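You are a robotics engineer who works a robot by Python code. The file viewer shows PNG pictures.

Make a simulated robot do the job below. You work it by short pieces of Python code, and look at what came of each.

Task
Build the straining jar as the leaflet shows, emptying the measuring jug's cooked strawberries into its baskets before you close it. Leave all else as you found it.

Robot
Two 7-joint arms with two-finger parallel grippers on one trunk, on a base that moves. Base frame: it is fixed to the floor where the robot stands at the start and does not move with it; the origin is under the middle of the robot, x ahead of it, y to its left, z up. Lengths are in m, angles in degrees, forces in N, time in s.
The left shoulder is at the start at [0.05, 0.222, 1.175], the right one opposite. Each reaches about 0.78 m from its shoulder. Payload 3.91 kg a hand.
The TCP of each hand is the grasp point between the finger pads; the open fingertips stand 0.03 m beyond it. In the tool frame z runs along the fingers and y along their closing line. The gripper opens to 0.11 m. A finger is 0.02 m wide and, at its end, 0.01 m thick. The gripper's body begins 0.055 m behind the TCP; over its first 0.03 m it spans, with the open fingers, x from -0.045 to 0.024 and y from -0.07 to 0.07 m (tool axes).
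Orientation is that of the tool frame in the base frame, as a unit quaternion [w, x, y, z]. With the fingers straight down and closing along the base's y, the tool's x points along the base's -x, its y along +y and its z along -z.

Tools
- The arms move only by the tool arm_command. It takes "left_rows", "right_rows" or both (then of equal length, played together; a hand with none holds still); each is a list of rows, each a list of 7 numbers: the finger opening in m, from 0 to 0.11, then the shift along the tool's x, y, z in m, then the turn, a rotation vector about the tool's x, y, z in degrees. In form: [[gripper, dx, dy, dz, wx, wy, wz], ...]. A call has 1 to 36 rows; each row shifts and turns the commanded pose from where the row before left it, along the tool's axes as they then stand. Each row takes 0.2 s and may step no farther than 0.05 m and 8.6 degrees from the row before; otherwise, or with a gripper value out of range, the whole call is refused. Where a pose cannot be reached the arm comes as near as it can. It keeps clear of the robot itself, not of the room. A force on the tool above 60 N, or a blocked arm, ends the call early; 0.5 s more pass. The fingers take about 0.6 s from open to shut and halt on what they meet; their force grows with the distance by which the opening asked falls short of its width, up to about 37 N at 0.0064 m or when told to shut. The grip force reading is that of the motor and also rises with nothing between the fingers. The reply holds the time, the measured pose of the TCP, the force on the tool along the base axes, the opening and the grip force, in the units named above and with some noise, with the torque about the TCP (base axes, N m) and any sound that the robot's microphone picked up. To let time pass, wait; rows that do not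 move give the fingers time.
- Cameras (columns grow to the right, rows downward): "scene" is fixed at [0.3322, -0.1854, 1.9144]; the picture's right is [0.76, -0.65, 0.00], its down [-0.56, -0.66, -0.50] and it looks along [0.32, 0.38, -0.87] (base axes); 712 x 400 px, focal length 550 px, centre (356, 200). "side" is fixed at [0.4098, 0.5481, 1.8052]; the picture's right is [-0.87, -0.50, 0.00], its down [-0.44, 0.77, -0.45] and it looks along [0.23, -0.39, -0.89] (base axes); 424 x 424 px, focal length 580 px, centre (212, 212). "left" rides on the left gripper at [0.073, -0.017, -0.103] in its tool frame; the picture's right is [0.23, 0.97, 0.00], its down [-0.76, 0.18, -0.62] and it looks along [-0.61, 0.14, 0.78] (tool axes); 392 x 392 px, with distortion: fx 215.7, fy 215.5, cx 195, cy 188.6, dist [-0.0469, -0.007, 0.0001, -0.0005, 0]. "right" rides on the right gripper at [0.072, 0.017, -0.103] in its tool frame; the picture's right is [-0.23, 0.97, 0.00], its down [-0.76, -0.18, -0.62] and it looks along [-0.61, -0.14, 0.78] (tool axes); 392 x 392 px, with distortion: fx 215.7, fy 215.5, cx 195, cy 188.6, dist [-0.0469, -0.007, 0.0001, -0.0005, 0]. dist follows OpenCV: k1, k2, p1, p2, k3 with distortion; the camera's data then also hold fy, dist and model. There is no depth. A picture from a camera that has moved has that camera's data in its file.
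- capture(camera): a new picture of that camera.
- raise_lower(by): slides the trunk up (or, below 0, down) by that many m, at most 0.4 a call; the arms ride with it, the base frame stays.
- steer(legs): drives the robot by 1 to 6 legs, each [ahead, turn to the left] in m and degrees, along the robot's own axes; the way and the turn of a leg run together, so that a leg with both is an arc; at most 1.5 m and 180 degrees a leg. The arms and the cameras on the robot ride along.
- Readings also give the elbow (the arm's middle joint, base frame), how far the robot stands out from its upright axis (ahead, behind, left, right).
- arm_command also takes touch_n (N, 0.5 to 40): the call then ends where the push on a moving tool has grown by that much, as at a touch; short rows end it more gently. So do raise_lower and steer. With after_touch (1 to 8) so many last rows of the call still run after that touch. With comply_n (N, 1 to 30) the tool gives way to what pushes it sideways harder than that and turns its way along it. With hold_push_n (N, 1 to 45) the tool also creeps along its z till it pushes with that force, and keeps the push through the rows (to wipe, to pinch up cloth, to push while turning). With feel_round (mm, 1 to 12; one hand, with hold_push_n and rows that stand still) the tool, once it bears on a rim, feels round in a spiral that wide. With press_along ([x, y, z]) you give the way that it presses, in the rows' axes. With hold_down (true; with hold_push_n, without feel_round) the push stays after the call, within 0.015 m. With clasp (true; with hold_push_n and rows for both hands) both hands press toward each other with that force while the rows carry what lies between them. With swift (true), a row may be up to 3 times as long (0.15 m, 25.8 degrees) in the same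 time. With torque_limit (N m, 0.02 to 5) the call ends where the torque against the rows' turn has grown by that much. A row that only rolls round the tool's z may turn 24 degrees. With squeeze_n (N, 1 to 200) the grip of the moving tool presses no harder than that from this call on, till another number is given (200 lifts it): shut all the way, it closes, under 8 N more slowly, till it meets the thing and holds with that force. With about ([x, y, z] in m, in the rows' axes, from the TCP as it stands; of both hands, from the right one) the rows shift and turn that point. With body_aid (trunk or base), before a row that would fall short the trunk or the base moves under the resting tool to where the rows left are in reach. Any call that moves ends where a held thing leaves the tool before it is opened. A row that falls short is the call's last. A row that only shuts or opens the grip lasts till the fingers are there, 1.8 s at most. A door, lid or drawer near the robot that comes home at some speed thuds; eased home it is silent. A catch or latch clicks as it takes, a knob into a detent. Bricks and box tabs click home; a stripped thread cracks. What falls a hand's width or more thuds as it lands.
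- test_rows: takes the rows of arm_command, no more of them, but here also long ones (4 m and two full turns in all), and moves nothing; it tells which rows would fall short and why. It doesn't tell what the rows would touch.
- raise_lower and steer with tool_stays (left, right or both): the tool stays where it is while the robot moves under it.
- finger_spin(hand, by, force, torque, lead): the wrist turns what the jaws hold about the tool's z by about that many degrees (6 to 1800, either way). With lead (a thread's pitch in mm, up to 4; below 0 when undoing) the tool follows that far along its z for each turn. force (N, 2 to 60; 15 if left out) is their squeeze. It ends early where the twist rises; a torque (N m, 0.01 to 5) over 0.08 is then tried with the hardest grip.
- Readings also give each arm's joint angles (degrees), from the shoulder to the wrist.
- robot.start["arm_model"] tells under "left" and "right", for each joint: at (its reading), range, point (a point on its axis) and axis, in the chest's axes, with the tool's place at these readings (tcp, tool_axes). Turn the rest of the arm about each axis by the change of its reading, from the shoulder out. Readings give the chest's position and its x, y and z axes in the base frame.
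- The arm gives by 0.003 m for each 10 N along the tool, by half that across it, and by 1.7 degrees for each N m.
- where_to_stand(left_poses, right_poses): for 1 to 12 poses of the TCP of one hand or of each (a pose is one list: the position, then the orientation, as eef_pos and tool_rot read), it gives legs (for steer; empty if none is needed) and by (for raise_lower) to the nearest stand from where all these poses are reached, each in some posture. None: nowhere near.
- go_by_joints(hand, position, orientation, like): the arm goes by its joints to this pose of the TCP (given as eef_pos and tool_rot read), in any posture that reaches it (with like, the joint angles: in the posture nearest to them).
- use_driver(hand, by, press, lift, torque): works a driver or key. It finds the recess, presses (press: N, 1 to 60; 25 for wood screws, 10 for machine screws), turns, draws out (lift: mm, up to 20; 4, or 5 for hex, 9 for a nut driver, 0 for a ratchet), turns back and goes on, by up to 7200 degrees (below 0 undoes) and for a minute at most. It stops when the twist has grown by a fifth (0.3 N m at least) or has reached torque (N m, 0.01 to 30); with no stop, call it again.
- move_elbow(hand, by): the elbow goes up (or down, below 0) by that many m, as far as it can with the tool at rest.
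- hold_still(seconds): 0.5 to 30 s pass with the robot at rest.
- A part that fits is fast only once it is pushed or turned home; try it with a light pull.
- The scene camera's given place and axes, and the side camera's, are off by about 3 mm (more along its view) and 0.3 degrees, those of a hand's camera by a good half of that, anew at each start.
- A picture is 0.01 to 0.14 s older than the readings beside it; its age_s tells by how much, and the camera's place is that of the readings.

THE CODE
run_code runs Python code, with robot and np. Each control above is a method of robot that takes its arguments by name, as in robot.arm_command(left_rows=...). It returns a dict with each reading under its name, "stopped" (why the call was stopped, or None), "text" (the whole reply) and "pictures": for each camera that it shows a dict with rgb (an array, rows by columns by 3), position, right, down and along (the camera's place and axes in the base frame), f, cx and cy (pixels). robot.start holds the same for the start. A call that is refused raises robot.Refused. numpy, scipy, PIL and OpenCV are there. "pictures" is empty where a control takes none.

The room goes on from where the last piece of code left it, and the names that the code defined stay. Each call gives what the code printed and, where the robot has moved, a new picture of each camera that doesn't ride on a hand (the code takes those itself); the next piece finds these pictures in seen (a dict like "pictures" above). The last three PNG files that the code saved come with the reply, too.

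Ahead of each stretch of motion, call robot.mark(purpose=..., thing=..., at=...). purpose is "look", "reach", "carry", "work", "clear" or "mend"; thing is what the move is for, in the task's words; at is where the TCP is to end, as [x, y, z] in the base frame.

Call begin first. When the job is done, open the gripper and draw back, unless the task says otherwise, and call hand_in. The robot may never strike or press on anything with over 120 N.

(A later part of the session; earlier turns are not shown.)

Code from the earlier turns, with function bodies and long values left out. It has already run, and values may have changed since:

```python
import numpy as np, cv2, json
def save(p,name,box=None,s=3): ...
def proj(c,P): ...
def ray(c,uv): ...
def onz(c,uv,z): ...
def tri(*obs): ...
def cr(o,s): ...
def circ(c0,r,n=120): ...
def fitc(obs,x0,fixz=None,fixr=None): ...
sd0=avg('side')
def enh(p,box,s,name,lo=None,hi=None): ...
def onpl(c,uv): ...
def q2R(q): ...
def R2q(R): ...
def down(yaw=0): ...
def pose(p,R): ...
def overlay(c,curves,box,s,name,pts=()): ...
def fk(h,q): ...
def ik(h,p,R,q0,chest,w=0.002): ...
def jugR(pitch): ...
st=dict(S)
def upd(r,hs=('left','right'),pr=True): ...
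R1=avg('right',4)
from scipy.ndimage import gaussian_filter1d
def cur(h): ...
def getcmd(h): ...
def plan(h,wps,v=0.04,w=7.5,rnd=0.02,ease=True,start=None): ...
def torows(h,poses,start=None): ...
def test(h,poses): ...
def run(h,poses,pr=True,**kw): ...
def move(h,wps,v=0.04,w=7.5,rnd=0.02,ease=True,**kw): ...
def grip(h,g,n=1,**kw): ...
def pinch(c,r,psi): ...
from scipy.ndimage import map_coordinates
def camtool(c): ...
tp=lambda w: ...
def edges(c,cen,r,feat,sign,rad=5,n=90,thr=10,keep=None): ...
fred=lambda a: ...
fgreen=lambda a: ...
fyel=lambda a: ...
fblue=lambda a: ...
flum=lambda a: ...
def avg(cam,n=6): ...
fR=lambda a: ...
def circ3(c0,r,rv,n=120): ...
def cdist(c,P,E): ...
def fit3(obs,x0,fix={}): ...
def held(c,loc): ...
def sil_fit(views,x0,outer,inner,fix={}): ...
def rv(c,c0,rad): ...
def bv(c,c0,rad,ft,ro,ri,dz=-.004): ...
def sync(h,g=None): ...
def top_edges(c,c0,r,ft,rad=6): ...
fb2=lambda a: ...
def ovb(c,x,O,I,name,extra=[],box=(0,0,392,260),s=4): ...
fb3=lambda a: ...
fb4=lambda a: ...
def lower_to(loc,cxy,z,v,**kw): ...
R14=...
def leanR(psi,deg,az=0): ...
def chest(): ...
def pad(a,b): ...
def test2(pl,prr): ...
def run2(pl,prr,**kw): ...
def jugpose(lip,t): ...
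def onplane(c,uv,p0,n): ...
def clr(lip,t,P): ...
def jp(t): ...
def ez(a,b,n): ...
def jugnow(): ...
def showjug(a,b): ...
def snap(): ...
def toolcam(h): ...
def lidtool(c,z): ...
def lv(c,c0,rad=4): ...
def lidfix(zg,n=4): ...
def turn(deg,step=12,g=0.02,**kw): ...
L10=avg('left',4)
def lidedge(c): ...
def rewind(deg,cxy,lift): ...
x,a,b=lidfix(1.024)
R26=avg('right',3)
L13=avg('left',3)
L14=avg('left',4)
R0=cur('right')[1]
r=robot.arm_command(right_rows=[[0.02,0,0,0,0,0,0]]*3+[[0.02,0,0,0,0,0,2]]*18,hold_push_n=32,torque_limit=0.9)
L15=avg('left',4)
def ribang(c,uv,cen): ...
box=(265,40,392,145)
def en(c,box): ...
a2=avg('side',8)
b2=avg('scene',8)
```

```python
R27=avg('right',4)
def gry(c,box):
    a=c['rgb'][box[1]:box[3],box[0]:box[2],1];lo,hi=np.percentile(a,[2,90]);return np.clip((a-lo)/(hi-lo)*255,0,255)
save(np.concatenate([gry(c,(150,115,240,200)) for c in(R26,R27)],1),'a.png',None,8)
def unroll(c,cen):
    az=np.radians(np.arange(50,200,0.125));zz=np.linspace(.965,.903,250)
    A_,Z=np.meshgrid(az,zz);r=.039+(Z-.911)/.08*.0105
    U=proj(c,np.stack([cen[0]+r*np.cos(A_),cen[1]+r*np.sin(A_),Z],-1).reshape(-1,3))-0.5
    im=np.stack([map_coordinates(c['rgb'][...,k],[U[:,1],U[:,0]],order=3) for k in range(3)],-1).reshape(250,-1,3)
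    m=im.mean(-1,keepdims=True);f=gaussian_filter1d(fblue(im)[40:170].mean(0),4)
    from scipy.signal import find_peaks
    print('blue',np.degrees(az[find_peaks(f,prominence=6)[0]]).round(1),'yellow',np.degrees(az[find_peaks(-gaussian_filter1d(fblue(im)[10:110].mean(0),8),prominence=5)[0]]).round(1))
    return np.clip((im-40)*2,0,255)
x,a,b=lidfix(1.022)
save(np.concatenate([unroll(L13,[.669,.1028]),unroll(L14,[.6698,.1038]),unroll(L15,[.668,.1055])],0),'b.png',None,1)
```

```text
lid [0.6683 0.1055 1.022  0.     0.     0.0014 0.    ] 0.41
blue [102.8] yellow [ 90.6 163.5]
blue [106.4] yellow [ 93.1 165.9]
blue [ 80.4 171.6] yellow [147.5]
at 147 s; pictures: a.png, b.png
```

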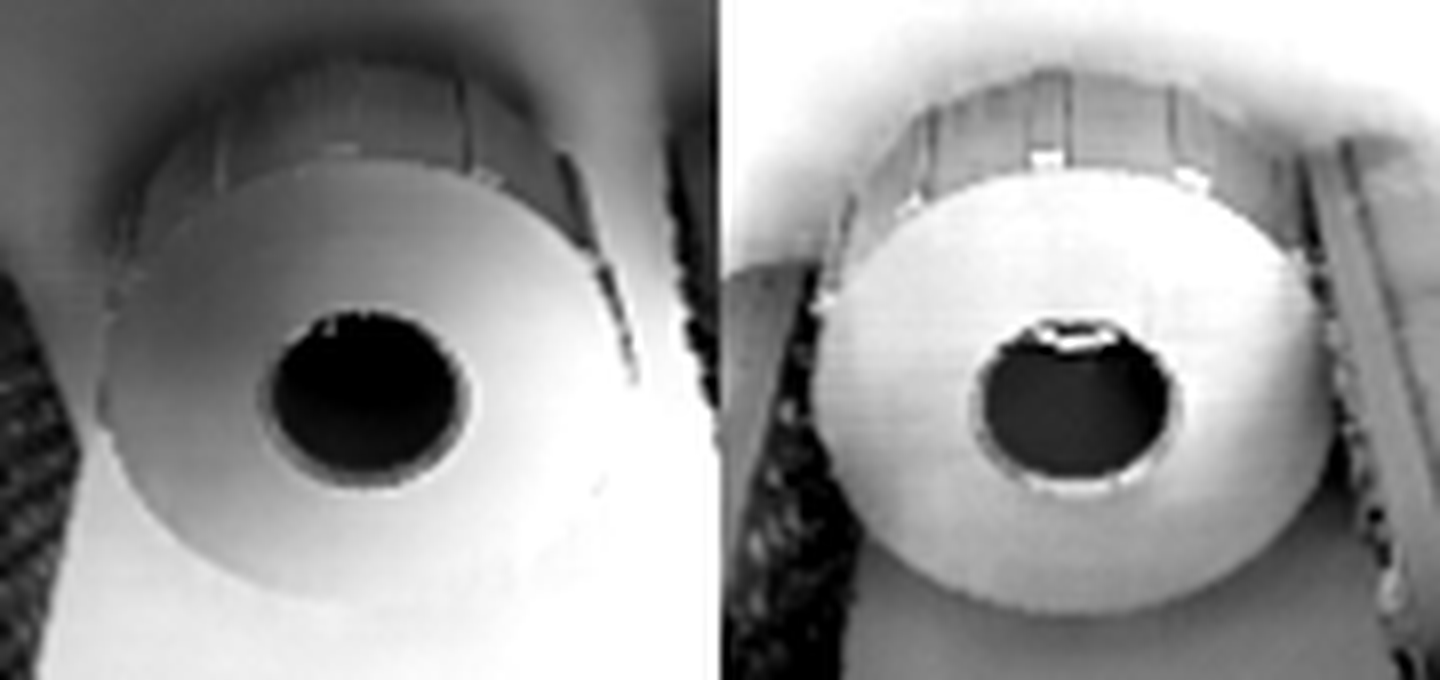

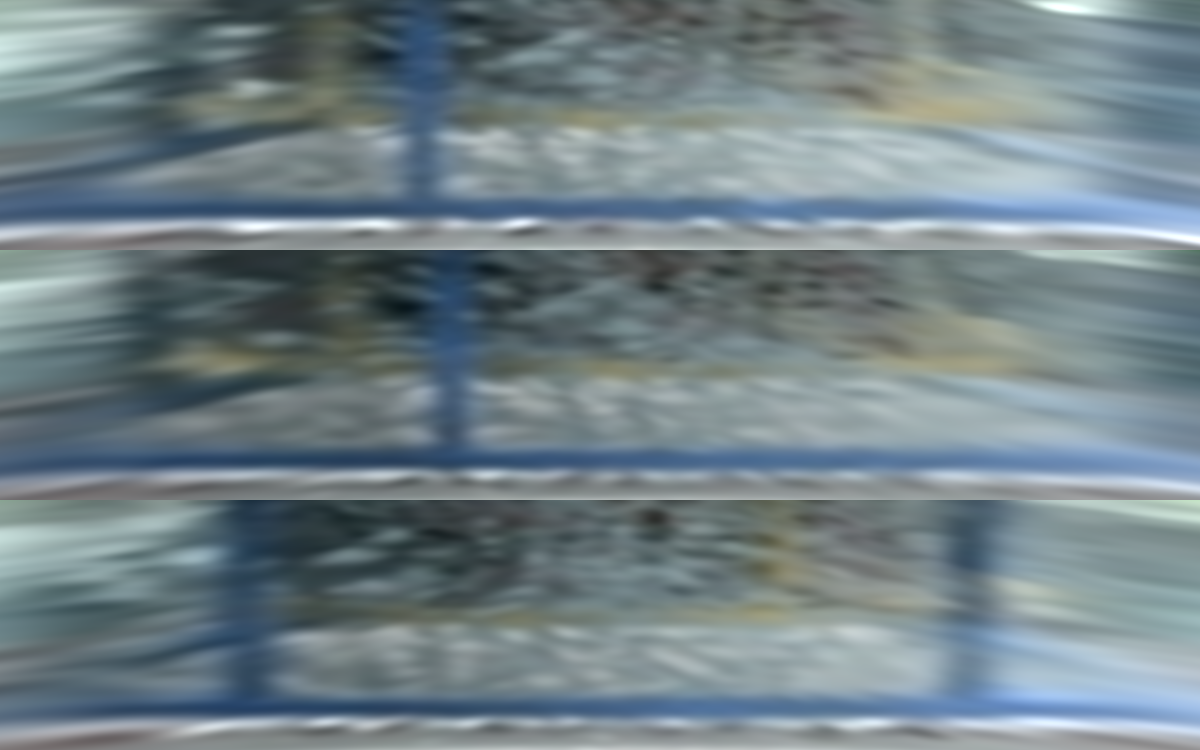

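```python
R0=cur('right')[1]
r=robot.arm_command(right_rows=[[0.02,0,0,0,0,0,0]]*3+[[0.02,0,0,0,0,0,2]]*6,hold_push_n=45,torque_limit=1.1);upd(r,('right',));sync('right',0.02);print(r['text'][-500:])
print('turned',np.degrees((R0.inv()*cur('right')[1]).as_rotvec()).round(1))
x,a,b=lidfix(1.022);L16=avg('left',4);R28=avg('right',4)
save(np.concatenate([unroll(L15,[.6683,.1055]),unroll(L16,x[:2])],0),'b.png',None,1)
save(np.concatenate([gry(c,(150,115,240,200)) for c in(R27,R28)],1),'a.png',None,6)
```

```text
t 148.7 stopped: None
right [0.6677, 0.1056, 1.0556] [0.005, -0.378, 0.926, 0.001] F [1.0, -4.2, 45.3] T [-0.38, 0.31, 1.01] w 0.0411 36.8 q [-58.2, 147.5, 57.6, 93.0, 116.2, -75.8, 36.7] el [0.607, -0.1703, 1.305]
   right joints allow a turn about the tool's z of [130.0, -210.0]
, 0.31, 1.01]
right_gripper_width: 0.0411
right_grasp_force: 36.8
right_joint angles: [-58.2, 147.5, 57.6, 93.0, 116.2, -75.8, 36.7]
right_elbow: [0.607, -0.1703, 1.305]
right joints allow a turn about the tool's z of: [130.0, -210.0]
trunk travel left (down, up): [-0.418, 0.064]
robot x, y, heading: [0.1793, -0.0004, 31.2]
stands out: [0.552, 0.293, 0.496, 0.441]
chest position: [0.1764, -0.0017, 1.1766]
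chest axes: [[0.8537, 0.5208, 0.0035], [-0.5208, 0.8537, -0.0008], [-0.0034, -0.0011, 1.0]]
turned [ 0.2 -0.2 11.4]
lid [0.668  0.1058 1.0223 0.     0.     0.0015 0.    ] 0.42
blue [ 80.9 172.2] yellow [147.9]
blue [ 70.  161.4] yellow [138.9]
at 149 s; pictures: scene, side, b.png, a.png
```

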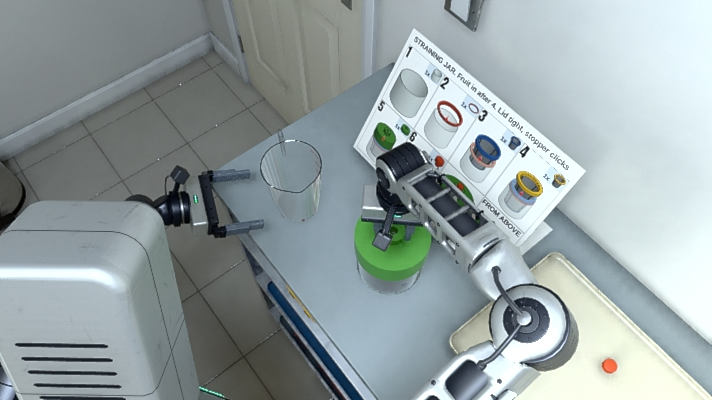

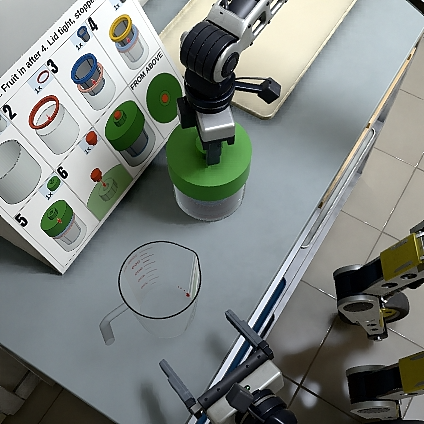

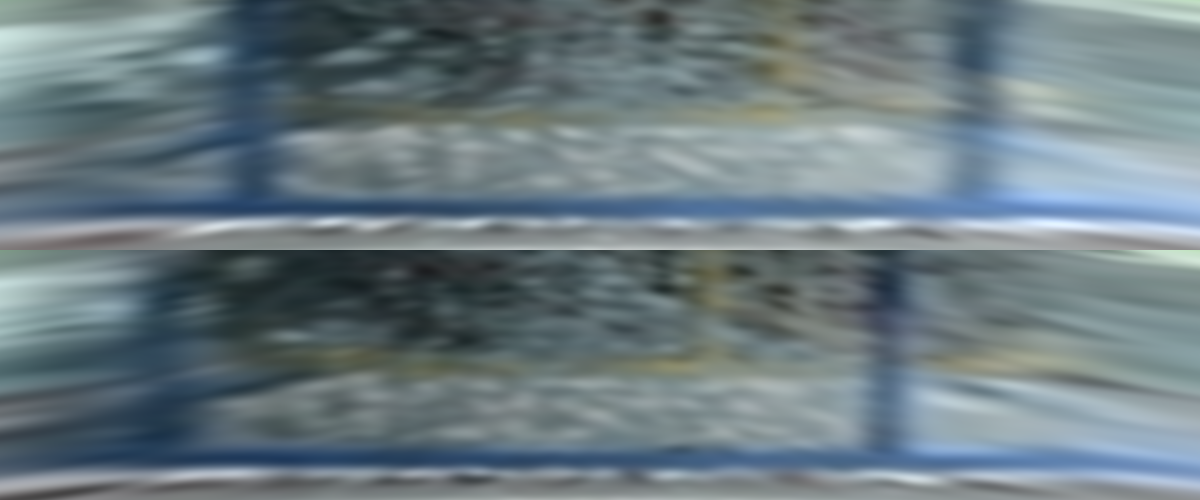

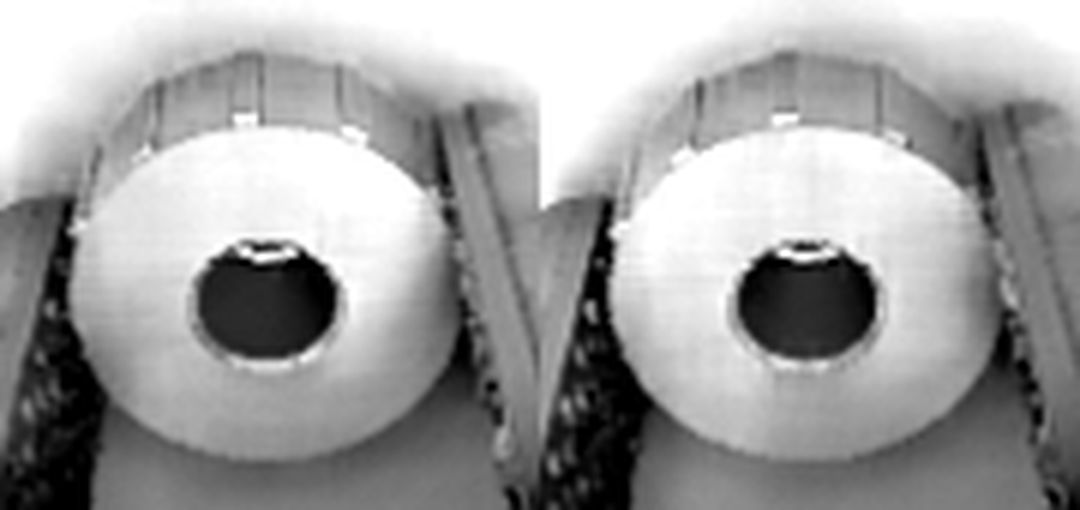

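```python
robot.mark(purpose='clear',thing='green lid',at=[.668,.1056,1.10])
upd(robot.arm_command(right_rows=[[0.06,0,0,-dz,0,0,0] for dz in(.003,.004,.005,.008,.015,.02)]),('right',));sync('right',0.06)
R29=avg('right',6);x,a,b=lidfix(1.022);L17=avg('left',3);print(lidedge(L17));print(lidtool(R29,cur('right')[0][2]-1.0245))
save(R29,'a.png',(0,0,392,260),3)
STP=[.8328,-.3025];p,R,g=getcmd('right')
ps=plan('right',[(p+[0.003,-0.01,0.015],None,None),([0.72,-0.12,1.09],down(45),0.05),(STP+[1.01],down(45),0.046),(STP+[0.965],down(45),0.044)],rnd=0.015)
test('right',ps);
```

```text
t 149.9 stopped: stopped in row 2 (right hand): the force on the tool passed its limit at 82 N (the readings are from after the stop); the commanded pose is now the measured one
right [0.671, 0.1067, 1.0553] [0.003, -0.377, 0.926, 0.001] F [1.7, -0.1, 3.6] T [0.0, 0.02, 0.01] w 0.0468 0.1 q [-59.3, 146.9, 59.6, 92.7, 115.2, -77.3, 37.1] el [0.6087, -0.1701, 1.3032]
   right joints allow a turn about the tool's z of [130.0, -210.0]
   stops so far 1, the hardest at 82 N
   stopped in row 2 (right hand) the force on the tool passed its limit at 82 N (the readings are from after the stop); the commanded pose is now the measured one
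lid [0.6679 0.1059 1.0223 0.     0.     0.0014 0.    ] 0.43
[76.05 84.59 90.36]
((array([ 0.0026,  0.0014,  0.0308,  0.068 , -0.0003,  0.0054]), 0.12), (array([0.0026, 0.0014, 0.0308, 0.068 , 0.    , 0.    ]), 0.13))
15 rows: every row is in reach
at 150 s; hardest force stop 82 N; pictures: scene, side, a.png
```

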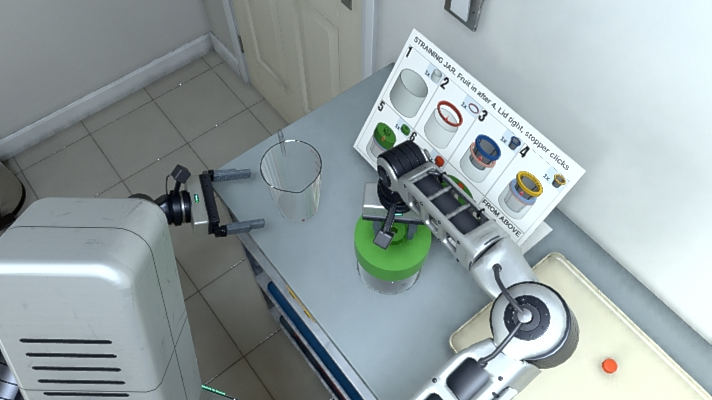

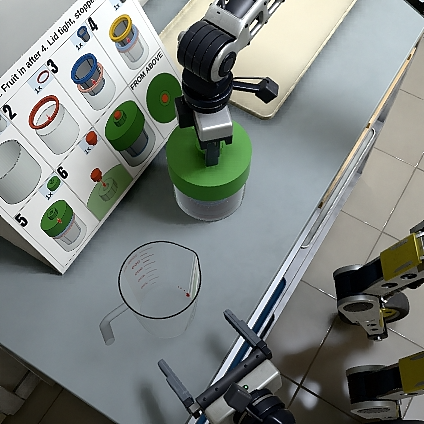

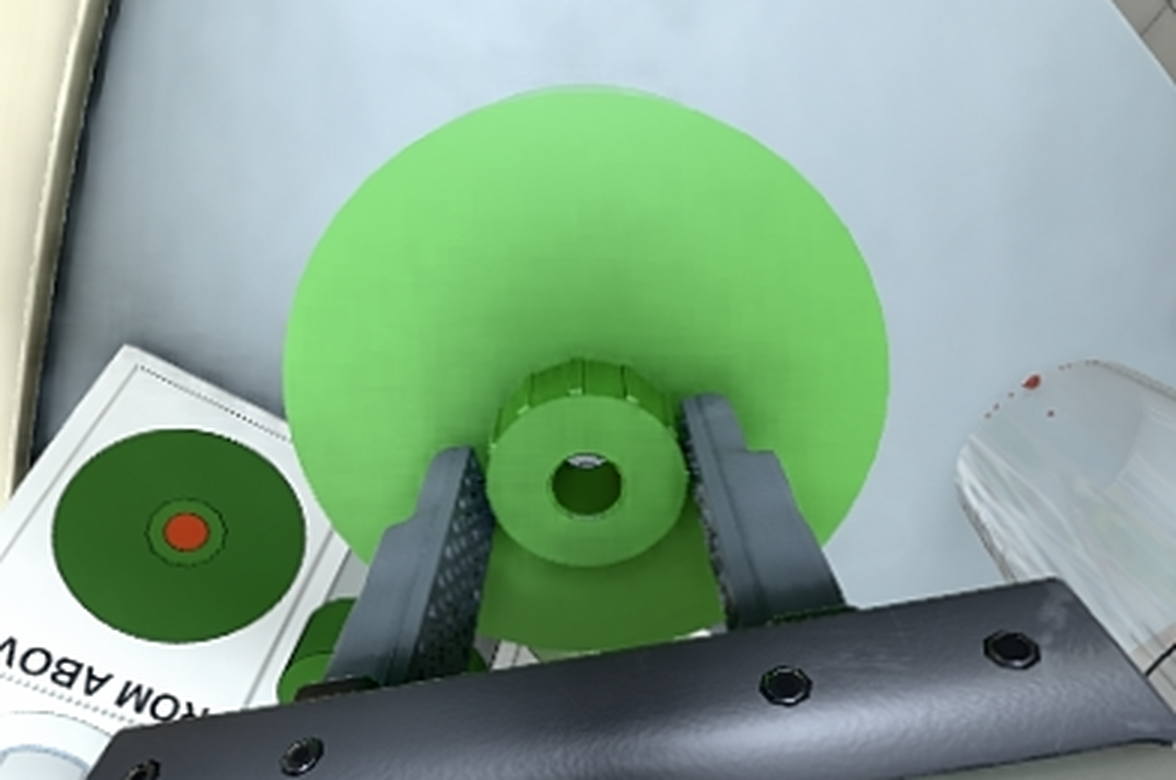

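```python
sync('right',0.052);p,R,g=getcmd('right')
ps=plan('right',[(p+[0,0,0.055],None,0.056),([0.72,-0.12,1.10],down(45),0.05),(STP+[1.01],down(45),0.046),(STP+[0.965],down(45),0.044)],rnd=0.012)
print([q[0].round(3).tolist() for q in ps[:6]])
if 'every row' in test('right',ps)['text']:
    robot.mark(purpose='reach',thing='red stopper',at=STP+[0.934]);run('right',ps)
R30=avg('right',8);overlay(R30,[circ(STP+[.9115],.012,24)],(130,90,260,200),9,'a.png')
x,a,b=lidfix(1.022,8);sdL,scL=a,b
save(np.concatenate([a['rgb'][110:230,160:260],b['rgb'][190:310,345:445]],1),'b.png',None,7)
```

```text
[[0.671, 0.107, 1.07], [0.671, 0.105, 1.099], [0.677, 0.077, 1.109], [0.686, 0.039, 1.107], [0.694, 0.0, 1.105], [0.702, -0.038, 1.104]]
16 rows: every row is in reach
t 154.0 stopped: None
right [0.8301, -0.3041, 0.9642] [-0.001, -0.381, 0.925, -0.001] F [0.0, 0.6, 0.6] T [-0.01, 0.0, -0.04] w 0.0428 0.1 q [-53.0, 104.8, 35.0, 66.5, 105.9, -76.6, -28.3] el [0.5577, -0.3673, 1.2149]
   right joints allow a turn about the tool's z of [200.0, -140.0]
   stops so far 1, the hardest at 82 N
   err mm [-2.7 -1.6 -0.8] deg [-0.15  0.06 -0.23] chest [0.1801, -0.0012, 1.1754]
lid [0.6681 0.1067 1.0238 0.     0.     0.0016 0.    ] 0.34
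at 154 s; pictures: scene, side, a.png, b.png
```

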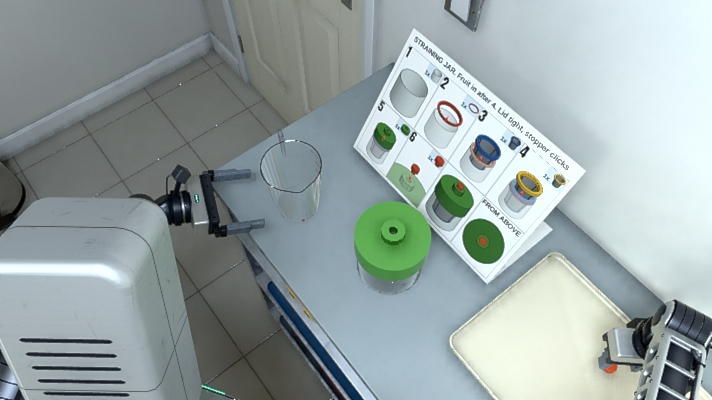

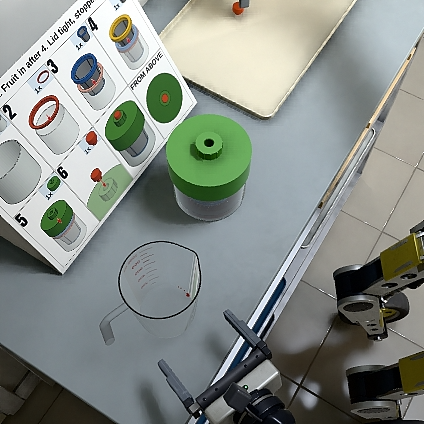

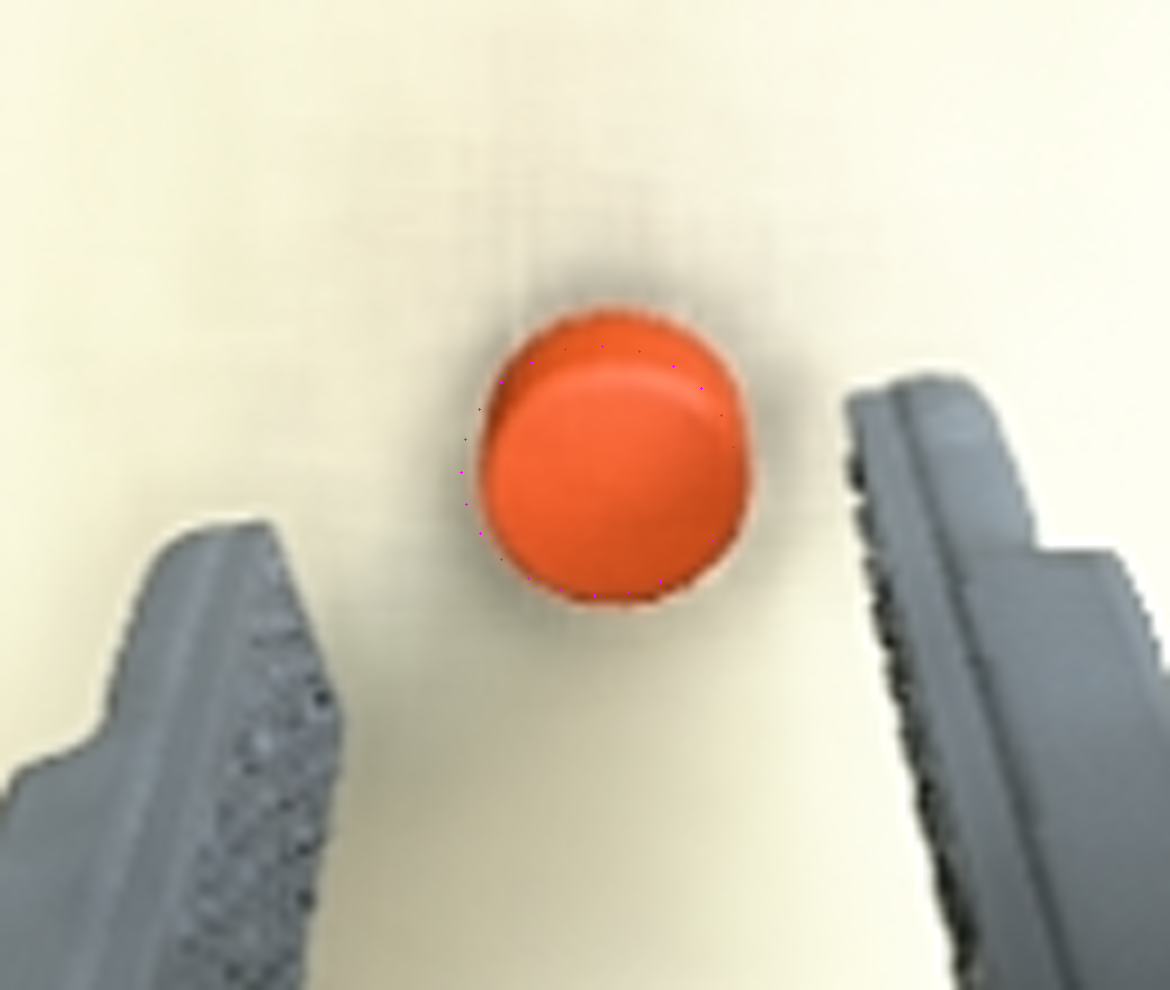

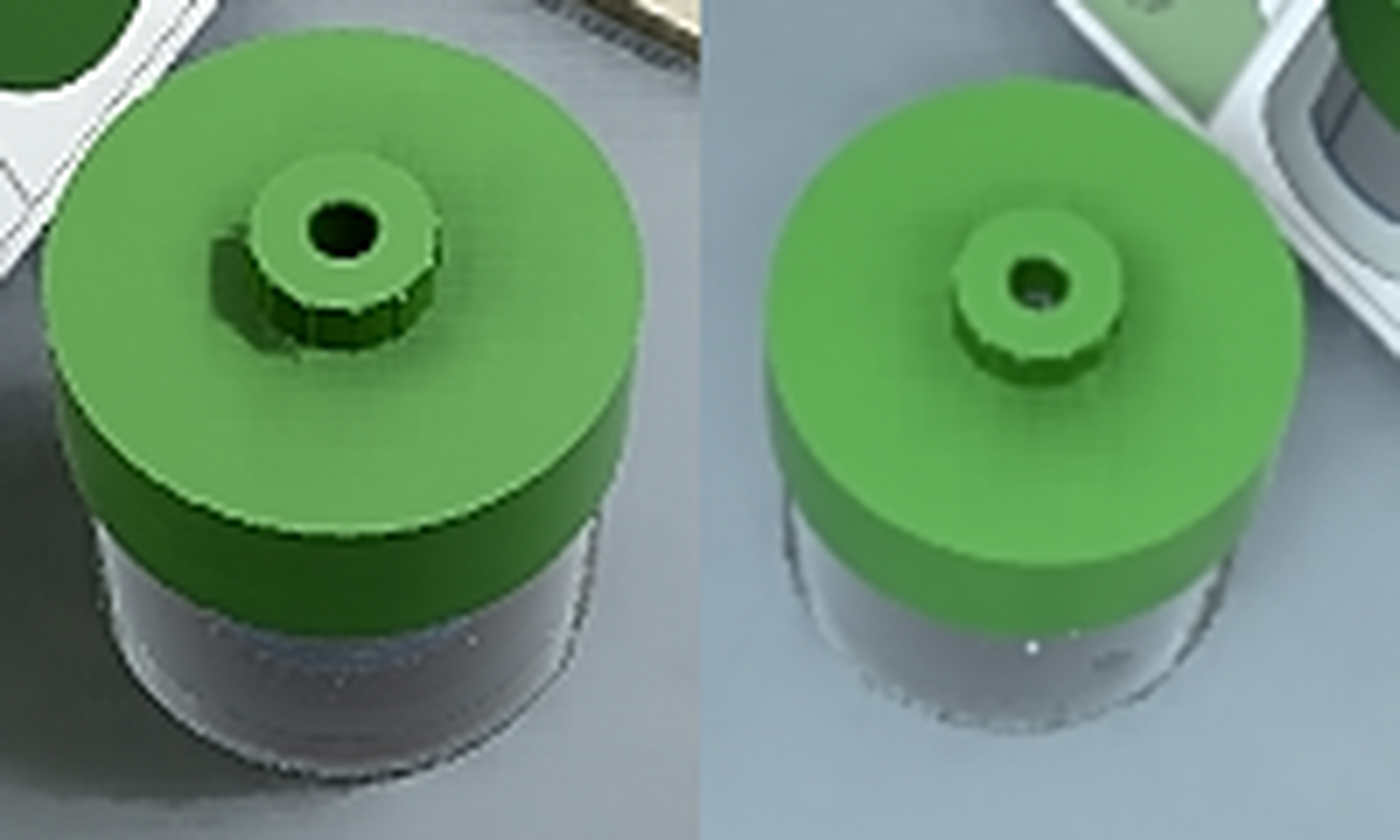

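```python
M3=cr((130,90),9)
print(tri((R30,M3(615,483)),(R1,np.array([40+152/9,125+203/9]))))
top=np.array([M3(*p) for p in[(480,470),(495,535),(545,587),(612,605),(680,587),(733,538),(751,470),(615,362),(540,385),(700,392)]]);bot=np.array([M3(*p) for p in[(615,307),(560,318),(515,350),(670,318),(715,350)]])
for z in(.909,.9115,.914):
    x,e=fit3([(R30,top)],STP+[z,.012],{2:z,4:0,5:0});print(x,e,fit3([(R30,bot)],x,{0:x[0],1:x[1],3:x[3],4:0,5:0})[0][2])
print('hole',tri((sdL,np.array([160+343/7,110+229/7])),(scL,np.array([345+(1037-700)/7,190+281/7]))))
t=toolcam('right');print('stopper in tool',[onz(t,M3(615,483),z).round(4) for z in(.051,.053,.055)],camtool(R30)['position'])
save(np.concatenate([sd0['rgb'][0:20,226:250],R1['rgb'][136:156,46:70],R14['rgb'][140:160,42:66]],1),'a.png',None,16)
```

```text
(array([ 0.8316, -0.3015,  0.913 ]), [array([ 0.1, -0.5]), array([0. , 0.3])])
[ 0.8341 -0.2999  0.909   0.0119  0.      0.    ] 0.12 0.8964
[ 0.8331 -0.3006  0.9115  0.0117  0.      0.    ] 0.12 0.8989
[ 0.832  -0.3013  0.914   0.0115  0.      0.    ] 0.12 0.9017
hole (array([0.6679, 0.1066, 1.042 ]), [array([0.3, 0.3]), array([ 0.3, -0.3])])
stopper in tool [array([-0.004 ,  0.0022,  0.051 ]), array([-0.0049,  0.002 ,  0.053 ]), array([-0.0059,  0.0018,  0.055 ])] [ 0.07316353  0.01600462 -0.10222686]
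at 154 s; pictures: a.png
```

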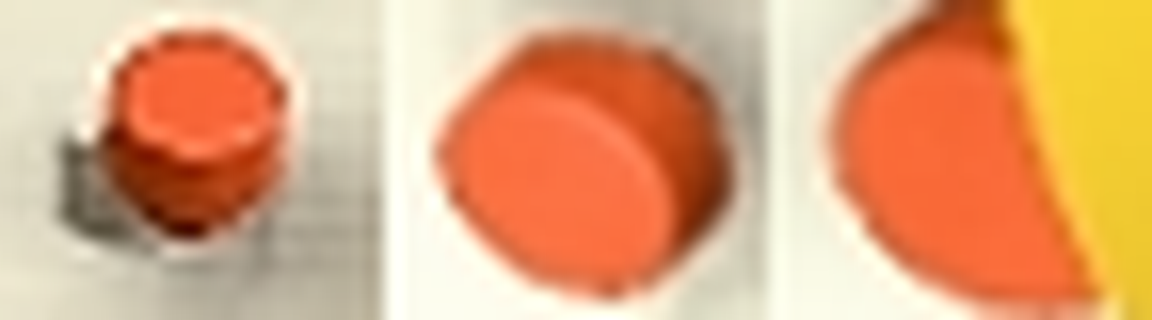

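```python
sync('right');p,R,g=getcmd('right');t_=p+R.apply([-0.0022,0.0018,0.0275])
move('right',[(t_+[0,0,0.013],None,0.042),(t_,None,0.038)],v=0.007,rnd=0.003)
def stoptool(c,z0=.022):
    t=toolcam('right');t['rgb']=c['rgb'];fr=lambda a:np.clip(fred(a),15,55)*2
    m=(fred(c['rgb'])>40);m[:110]=0;m[205:]=0;m[:,:165]=0;m[:,228:]=0;v,u=np.nonzero(m);c0=onz(t,(u.mean()+.5,v.mean()+.5),z0+.005);c0[2]=z0
    E_=edges(t,c0+[0,0,.005],.0125,fr,1,6,n=90,thr=8)
    return t,[sil_fit([(t,E_,[])],c0,[(.0113,0),(.0113,.012)],[],fx)[0] for fx in({3:0,4:0,5:0,6:0},{2:z0,3:0,4:0,6:0})]
R31=avg('right',6);t,xs=stoptool(R31);print(xs,stoptool(R30,.0495)[1])
ovb(t,xs[1],[(.0113,0),(.0113,.012)],[],'a.png',box=(130,100,260,210),s=8)
```

```text
t 155.8 stopped: None
right [0.8297, -0.3007, 0.9353] [-0.001, -0.381, 0.925, 0.0] F [0.0, 1.1, -0.1] T [0.01, 0.0, 0.0] w 0.0369 0.1 q [-56.3, 106.8, 31.0, 66.2, 110.0, -70.4, -28.7] el [0.5622, -0.3574, 1.2158]
   right joints allow a turn about the tool's z of [220.0, -140.0]
   stops so far 1, the hardest at 82 N
   err mm [-0.7  0.6 -1.4] deg [ 0.11  0.04 -0.  ] chest [0.1801, -0.0012, 1.1759]
[array([ 0.0001, -0.0003,  0.0178,  0.    ,  0.    ,  0.    ,  0.    ]), array([-0.0023, -0.0009,  0.022 ,  0.    ,  0.    ,  0.0005,  0.    ])] [array([-0.0021,  0.0026,  0.0457,  0.    ,  0.    ,  0.    ,  0.    ]), array([-0.0039,  0.0022,  0.0495,  0.    ,  0.    ,  0.0003,  0.    ])]
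at 156 s; pictures: scene, side, a.png
```

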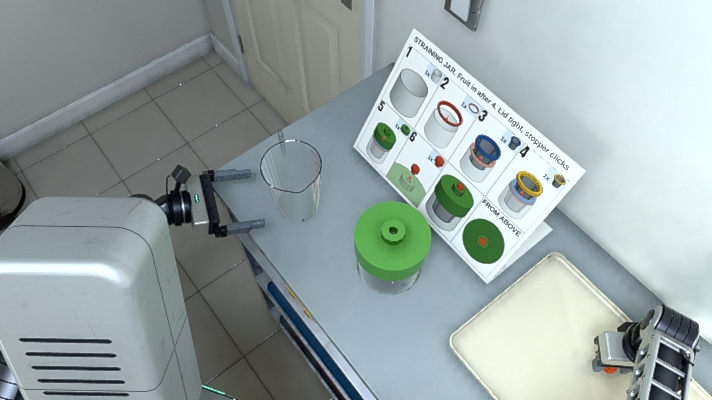

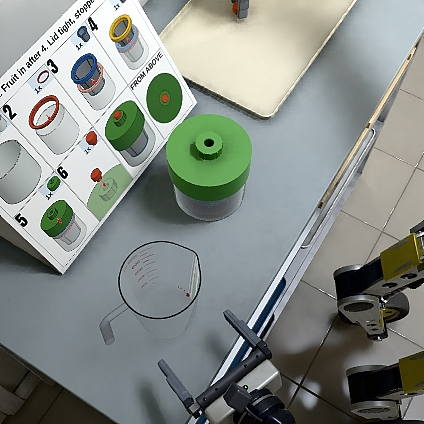

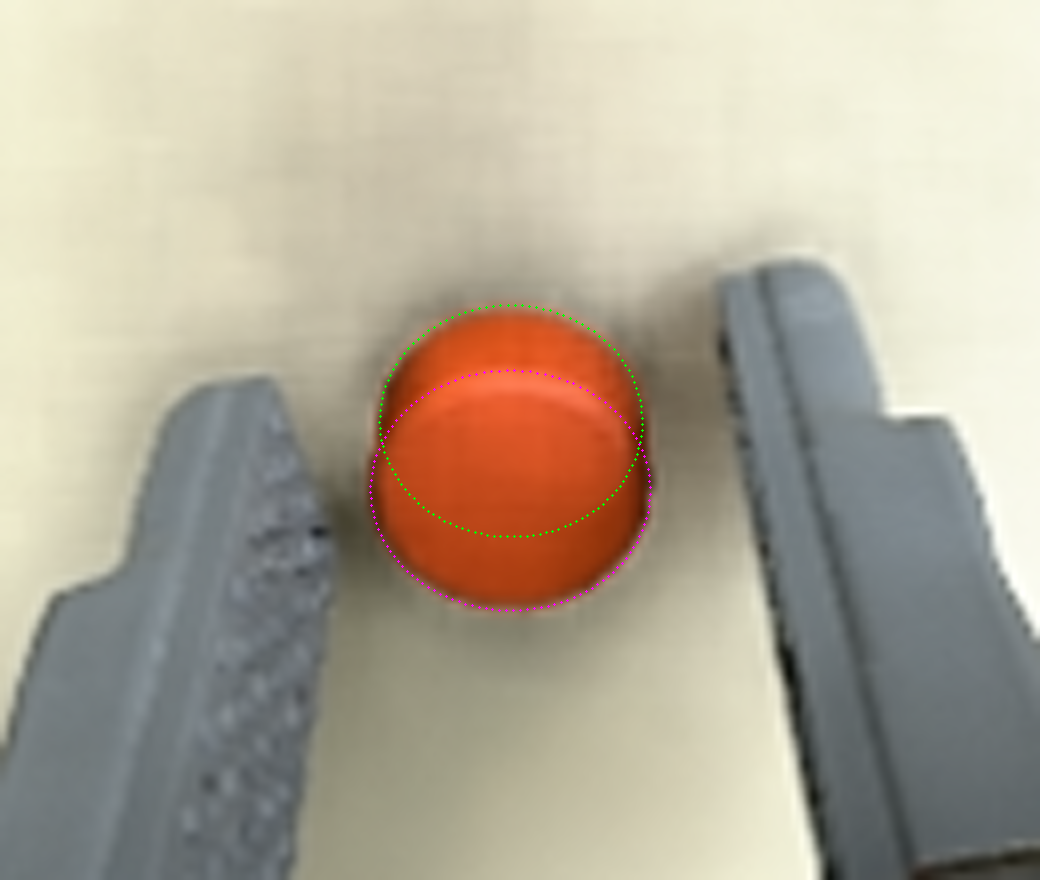

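```python
p,R,g=getcmd('right');run('right',[(p,R,0.031),(p,R,0.025),(p,R,0.012)])
R32=avg('right',6);print(stoptool(R32,.0205)[1])
HOLE=np.array([.6686,.1066])
if 0.019<st['right_gripper_width']<0.026:
    sync('right');p,R,g=getcmd('right');hv=np.r_[HOLE,1.099]-down(45).apply([-.001,0,0])
    ps=plan('right',[(p+[-0.002,0.002,0.07],None,None),([0.73,-0.12,1.115],down(45),None),(hv+[0.005,-0.02,0.025],down(45),None),(hv,down(45),None)],v=0.035,rnd=0.012)
    if 'every row' in test('right',ps)['text']:
        robot.mark(purpose='carry',thing='red stopper into the lid',at=[.669,.107,1.075]);run('right',ps)
R33=avg('right',8);t,xs=stoptool(R33,.0205);print(xs);sdS=avg('side',6);scS=avg('scene',6)
print(lidtool(R33,cur('right')[0][2]-1.0245))
ovb(t,xs[1],[(.0113,0),(.0113,.012)],[],'a.png',box=(100,20,300,220),s=5)
save(np.concatenate([sdS['rgb'][100:170,180:240],scS['rgb'][190:260,365:425]],1),'b.png',None,10)
```

```text
t 157.0 stopped: None
right [0.8296, -0.3008, 0.9353] [-0.001, -0.381, 0.925, -0.001] F [0.1, -0.1, 0.0] T [0.0, 0.03, -0.01] w 0.0219 36.9 q [-56.3, 106.8, 31.0, 66.2, 110.0, -70.4, -28.7] el [0.5622, -0.3574, 1.2158]
   left_mean force [-0.08, -0.02, 0.05]
   right_mean force [0.1, 0.23, 0.07]
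   right joints allow a turn about the tool's z of [220.0, -140.0]
   stops so far 1, the hardest at 82 N
   err mm [-0.8  0.5 -1.4] deg [-0. -0. -0.] chest [0.1801, -0.0012, 1.1759]
[array([-0.0013, -0.0001,  0.0196,  0.    ,  0.    ,  0.    ,  0.    ]), array([-0.0018, -0.0002,  0.0205,  0.    ,  0.    ,  0.0001,  0.    ])]
18 rows: every row is in reach
t 161.1 stopped: None
right [0.667, 0.1053, 1.1017] [0.001, -0.384, 0.923, 0.003] F [-0.1, -0.1, 0.7] T [-0.02, 0.03, -0.02] w 0.0219 36.4 q [-56.1, 146.6, 63.1, 90.7, 118.0, -83.6, 35.3] el [0.6039, -0.1741, 1.313]
   right joints allow a turn about the tool's z of [130.0, -210.0]
   stops so far 1, the hardest at 82 N
   err mm [-0.9 -0.6  2.7] deg [0.36 0.03 0.18] chest [0.18, -0.0013, 1.1754]
[array([-0.0019, -0.0005,  0.0205,  0.    ,  0.    ,  0.    ,  0.    ]), array([-0.0019, -0.0005,  0.0205,  0.    ,  0.    , -0.    ,  0.    ])]
((array([ 0.0001,  0.0002,  0.0764,  0.068 ,  0.0092, -0.0028]), 0.14), (array([0.0001, 0.    , 0.0763, 0.068 , 0.    , 0.    ]), 0.15))
at 161 s; pictures: scene, side, a.png, b.png
```

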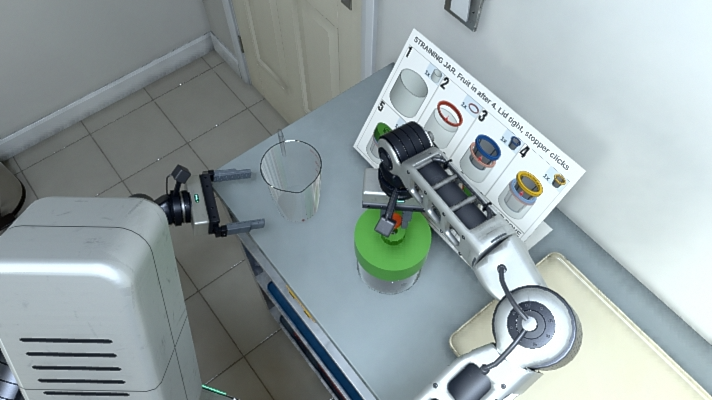

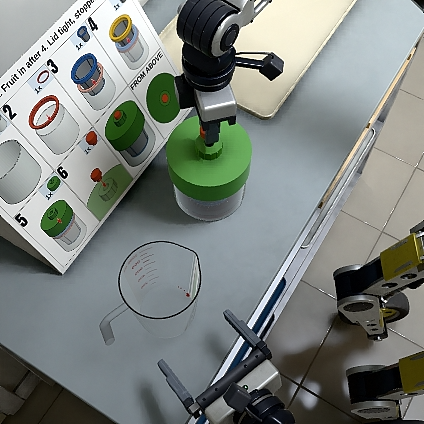

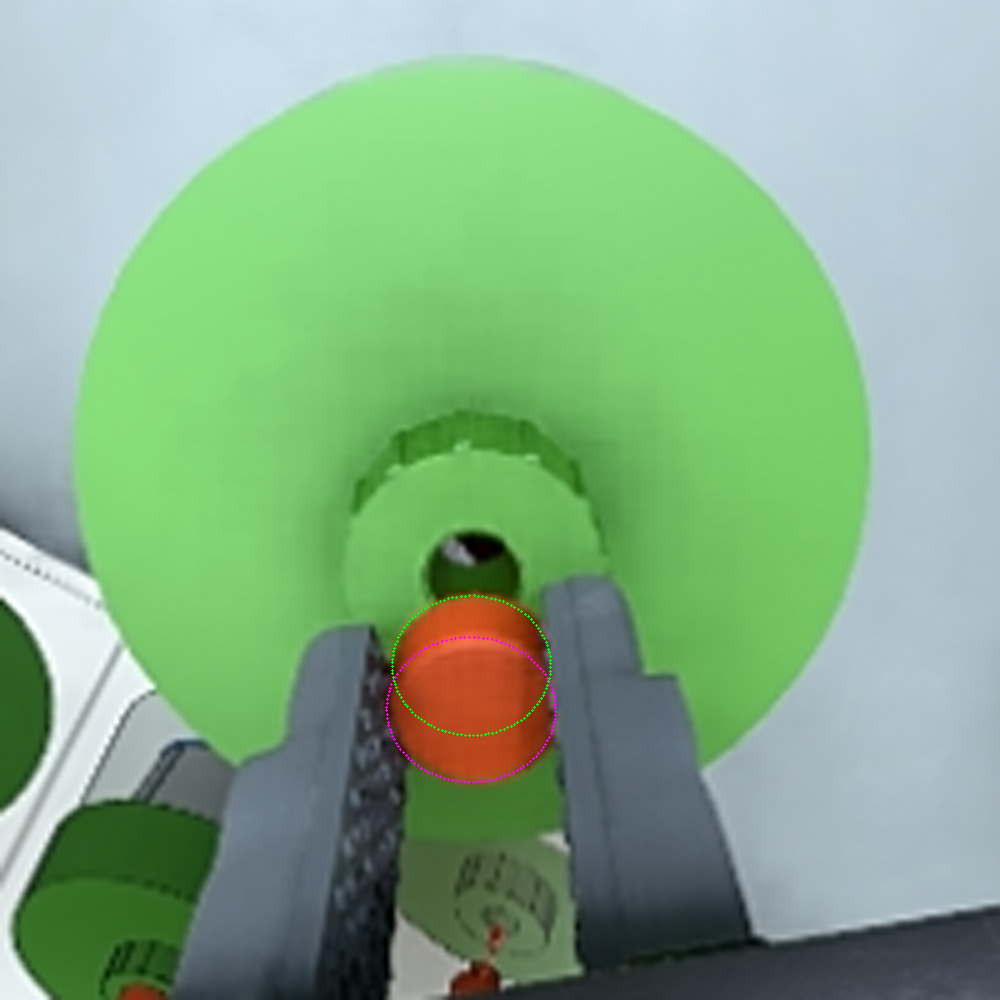

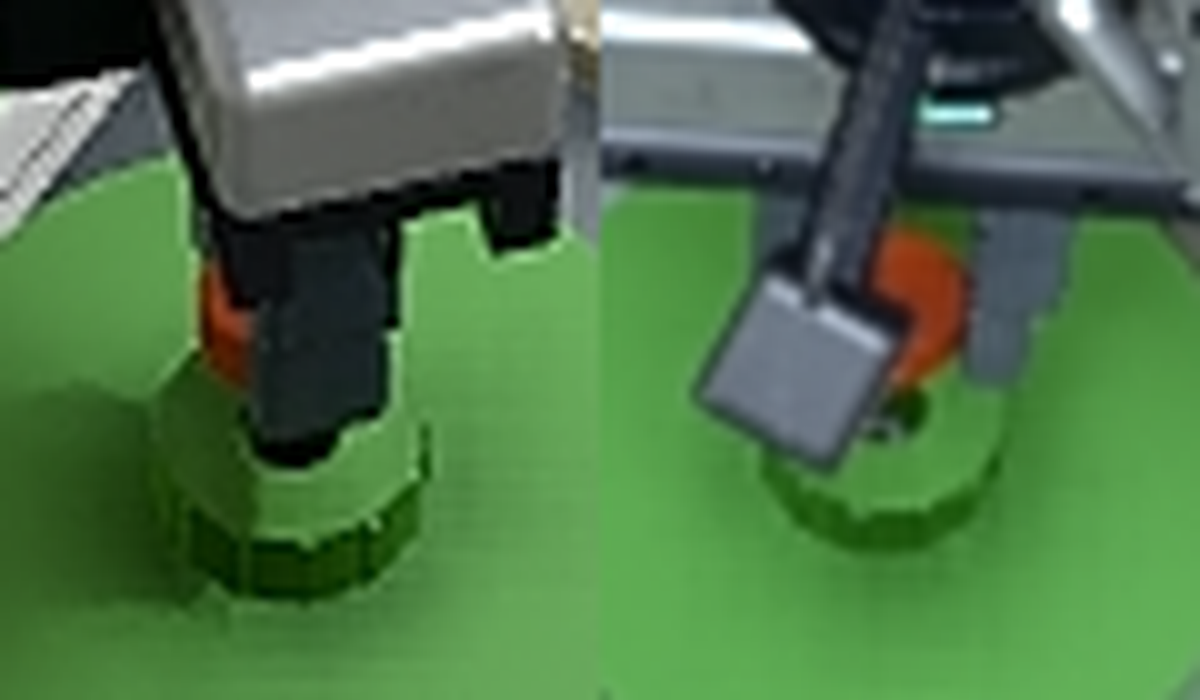

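```python
print(onz(t,(100+473/5,20+573/5),.0583))
sync('right');p,R,g=getcmd('right')
move('right',[(p+R.apply([0.0019,0.0006,0.012]),None,None)],v=0.005)
R34=avg('right',6);lt=lidtool(R34,.0645)[1][0];t,xs=stoptool(R34,.0205);print(lt,xs[1],'offset',lt[:2]-xs[1][:2])
```

```text
[0.0009184  0.00032638 0.0583    ]
t 162.4 stopped: None
right [0.6685, 0.1049, 1.0902] [0.001, -0.385, 0.923, 0.003] F [-0.4, 0.5, 0.0] T [0.01, 0.01, 0.02] w 0.0219 36.8 q [-56.8, 146.3, 62.3, 91.6, 117.2, -82.0, 35.6] el [0.6041, -0.1789, 1.3096]
   right joints allow a turn about the tool's z of [130.0, -210.0]
   stops so far 1, the hardest at 82 N
   err mm [3.3 0.4 0.5] deg [-0.   -0.    0.11] chest [0.1797, -0.0008, 1.1761]
[-0.0007  0.0002  0.0652  0.068   0.      0.    ] [-0.0017 -0.0006  0.0205  0.      0.      0.0001  0.    ] offset [0.001  0.0008]
at 162 s; pictures: scene, side
```

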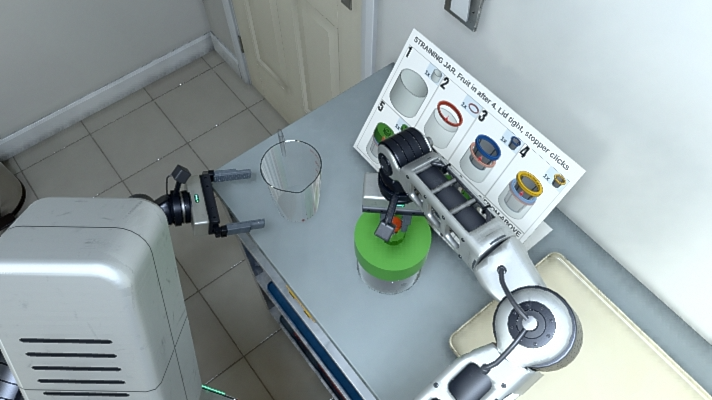

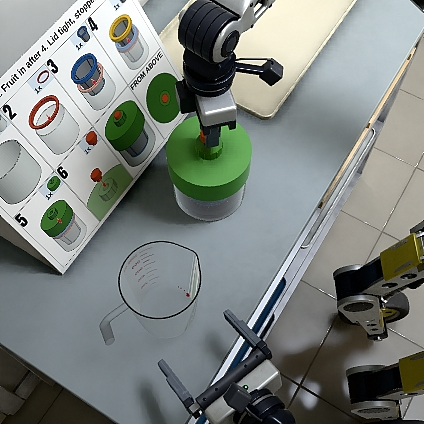

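```python
p,R,g=getcmd('right')
r=move('right',[(p+R.apply([0.0013,0.0008,0.0015]),None,None),(p+R.apply([0.0013,0.0008,0.017]),None,None)],v=0.0015,rnd=0.0005,ease=False,touch_n=4)
R35=avg('right',6);lt=lidtool(R35,cur('right')[0][2]-1.025)[1][0];t,xs=stoptool(R35,.0205);print(lt,xs[1],'offset',lt[:2]-xs[1][:2])
L18=avg('left',6);save(L18,'a.png',(330,0,392,50),14);save(R35,'b.png',(130,90,260,200),6)
```

```text
t 164.5 stopped: stopped in row 8 (right hand): the force on the tool changed by as much as was asked; the commanded pose now lies on the row's line, as far along as the tool got
right [0.6659, 0.1048, 1.0816] [0.001, -0.383, 0.924, 0.003] F [-0.1, -0.6, -1.5] T [0.01, 0.04, -0.03] w 0.0219 37.0 q [-57.3, 146.3, 61.8, 92.4, 116.8, -80.9, 36.1] el [0.6053, -0.1757, 1.3087]
   right joints allow a turn about the tool's z of [130.0, -210.0]
   stops so far 1, the hardest at 82 N
   stopped in row 8 (right hand) the force on the tool changed by as much as was asked; the commanded pose now lies on the row's line, as far along as the tool got
   err mm [2.2 0.6 8.9] deg [-0.    0.   -0.15] chest [0.1796, -0.0008, 1.1761]
[-0.0015 -0.0004  0.0566  0.068   0.      0.    ] [-0.002  -0.0004  0.0205  0.      0.     -0.0001  0.    ] offset [0.0005 0.    ]
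at 165 s; pictures: scene, side, a.png, b.png
```

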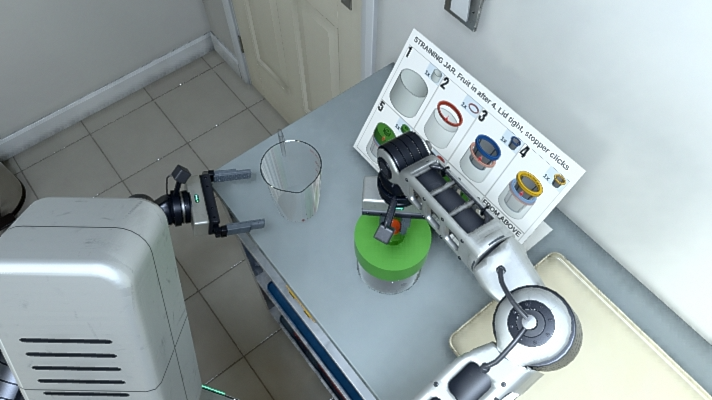

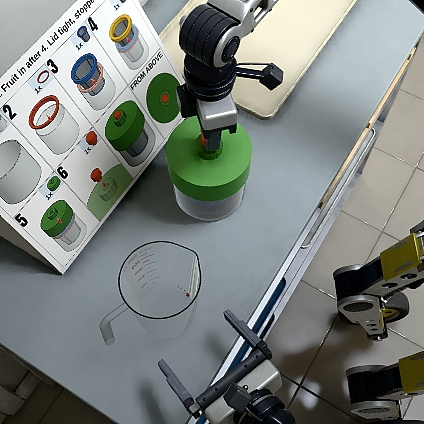

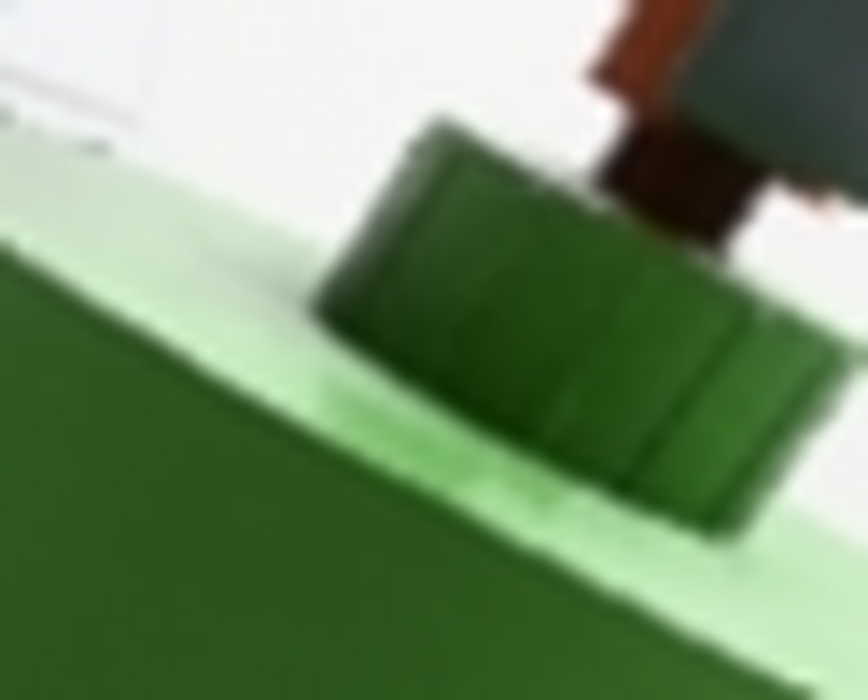

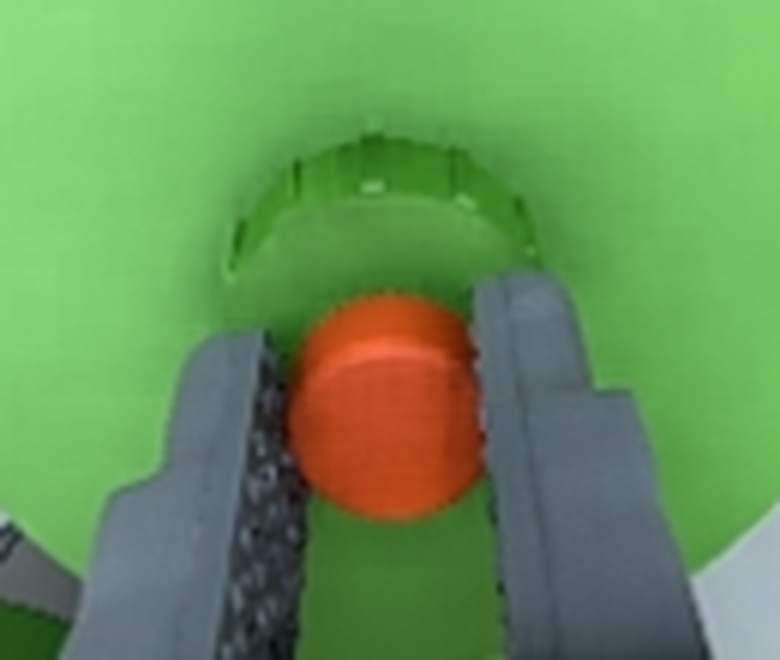

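```python
robot.mark(purpose='work',thing='press the red stopper home',at=[.666,.105,1.075])
r=robot.arm_command(right_rows=[[0.012,0,0,0.001,0,0,0]]*16,touch_n=25);upd(r,('right',));sync('right',0.012)
print([l for l in r['text'].split('\n') if 'sound' in l or 'click' in l or 'heard' in l])
R36=avg('right',6);lt=lidtool(R36,cur('right')[0][2]-1.025)[1][0];t,xs=stoptool(R36,.0205);print(lt,xs)
L19=avg('left',6);save(L19,'a.png',(330,0,392,50),14);save(R36,'b.png',(130,90,260,200),6)
```

```text
t 167.9 stopped: None
right [0.6652, 0.1034, 1.0753] [0.005, -0.383, 0.924, 0.004] F [1.9, -2.0, 16.9] T [-0.07, -0.03, 0.02] w 0.0219 36.7 q [-57.7, 146.0, 61.2, 93.4, 115.8, -79.4, 36.6] el [0.6066, -0.1775, 1.3061]
   right joints allow a turn about the tool's z of [130.0, -210.0]
   heard snap
   stops so far 1, the hardest at 82 N
['heard: snap']
[-0.0017 -0.0001  0.0504  0.068   0.      0.    ] [array([-0.0028, -0.0006,  0.0216,  0.    ,  0.    ,  0.    ,  0.    ]), array([-0.0022, -0.0004,  0.0205,  0.    ,  0.    , -0.0001,  0.    ])]
at 168 s; pictures: scene, side, a.png, b.png
```

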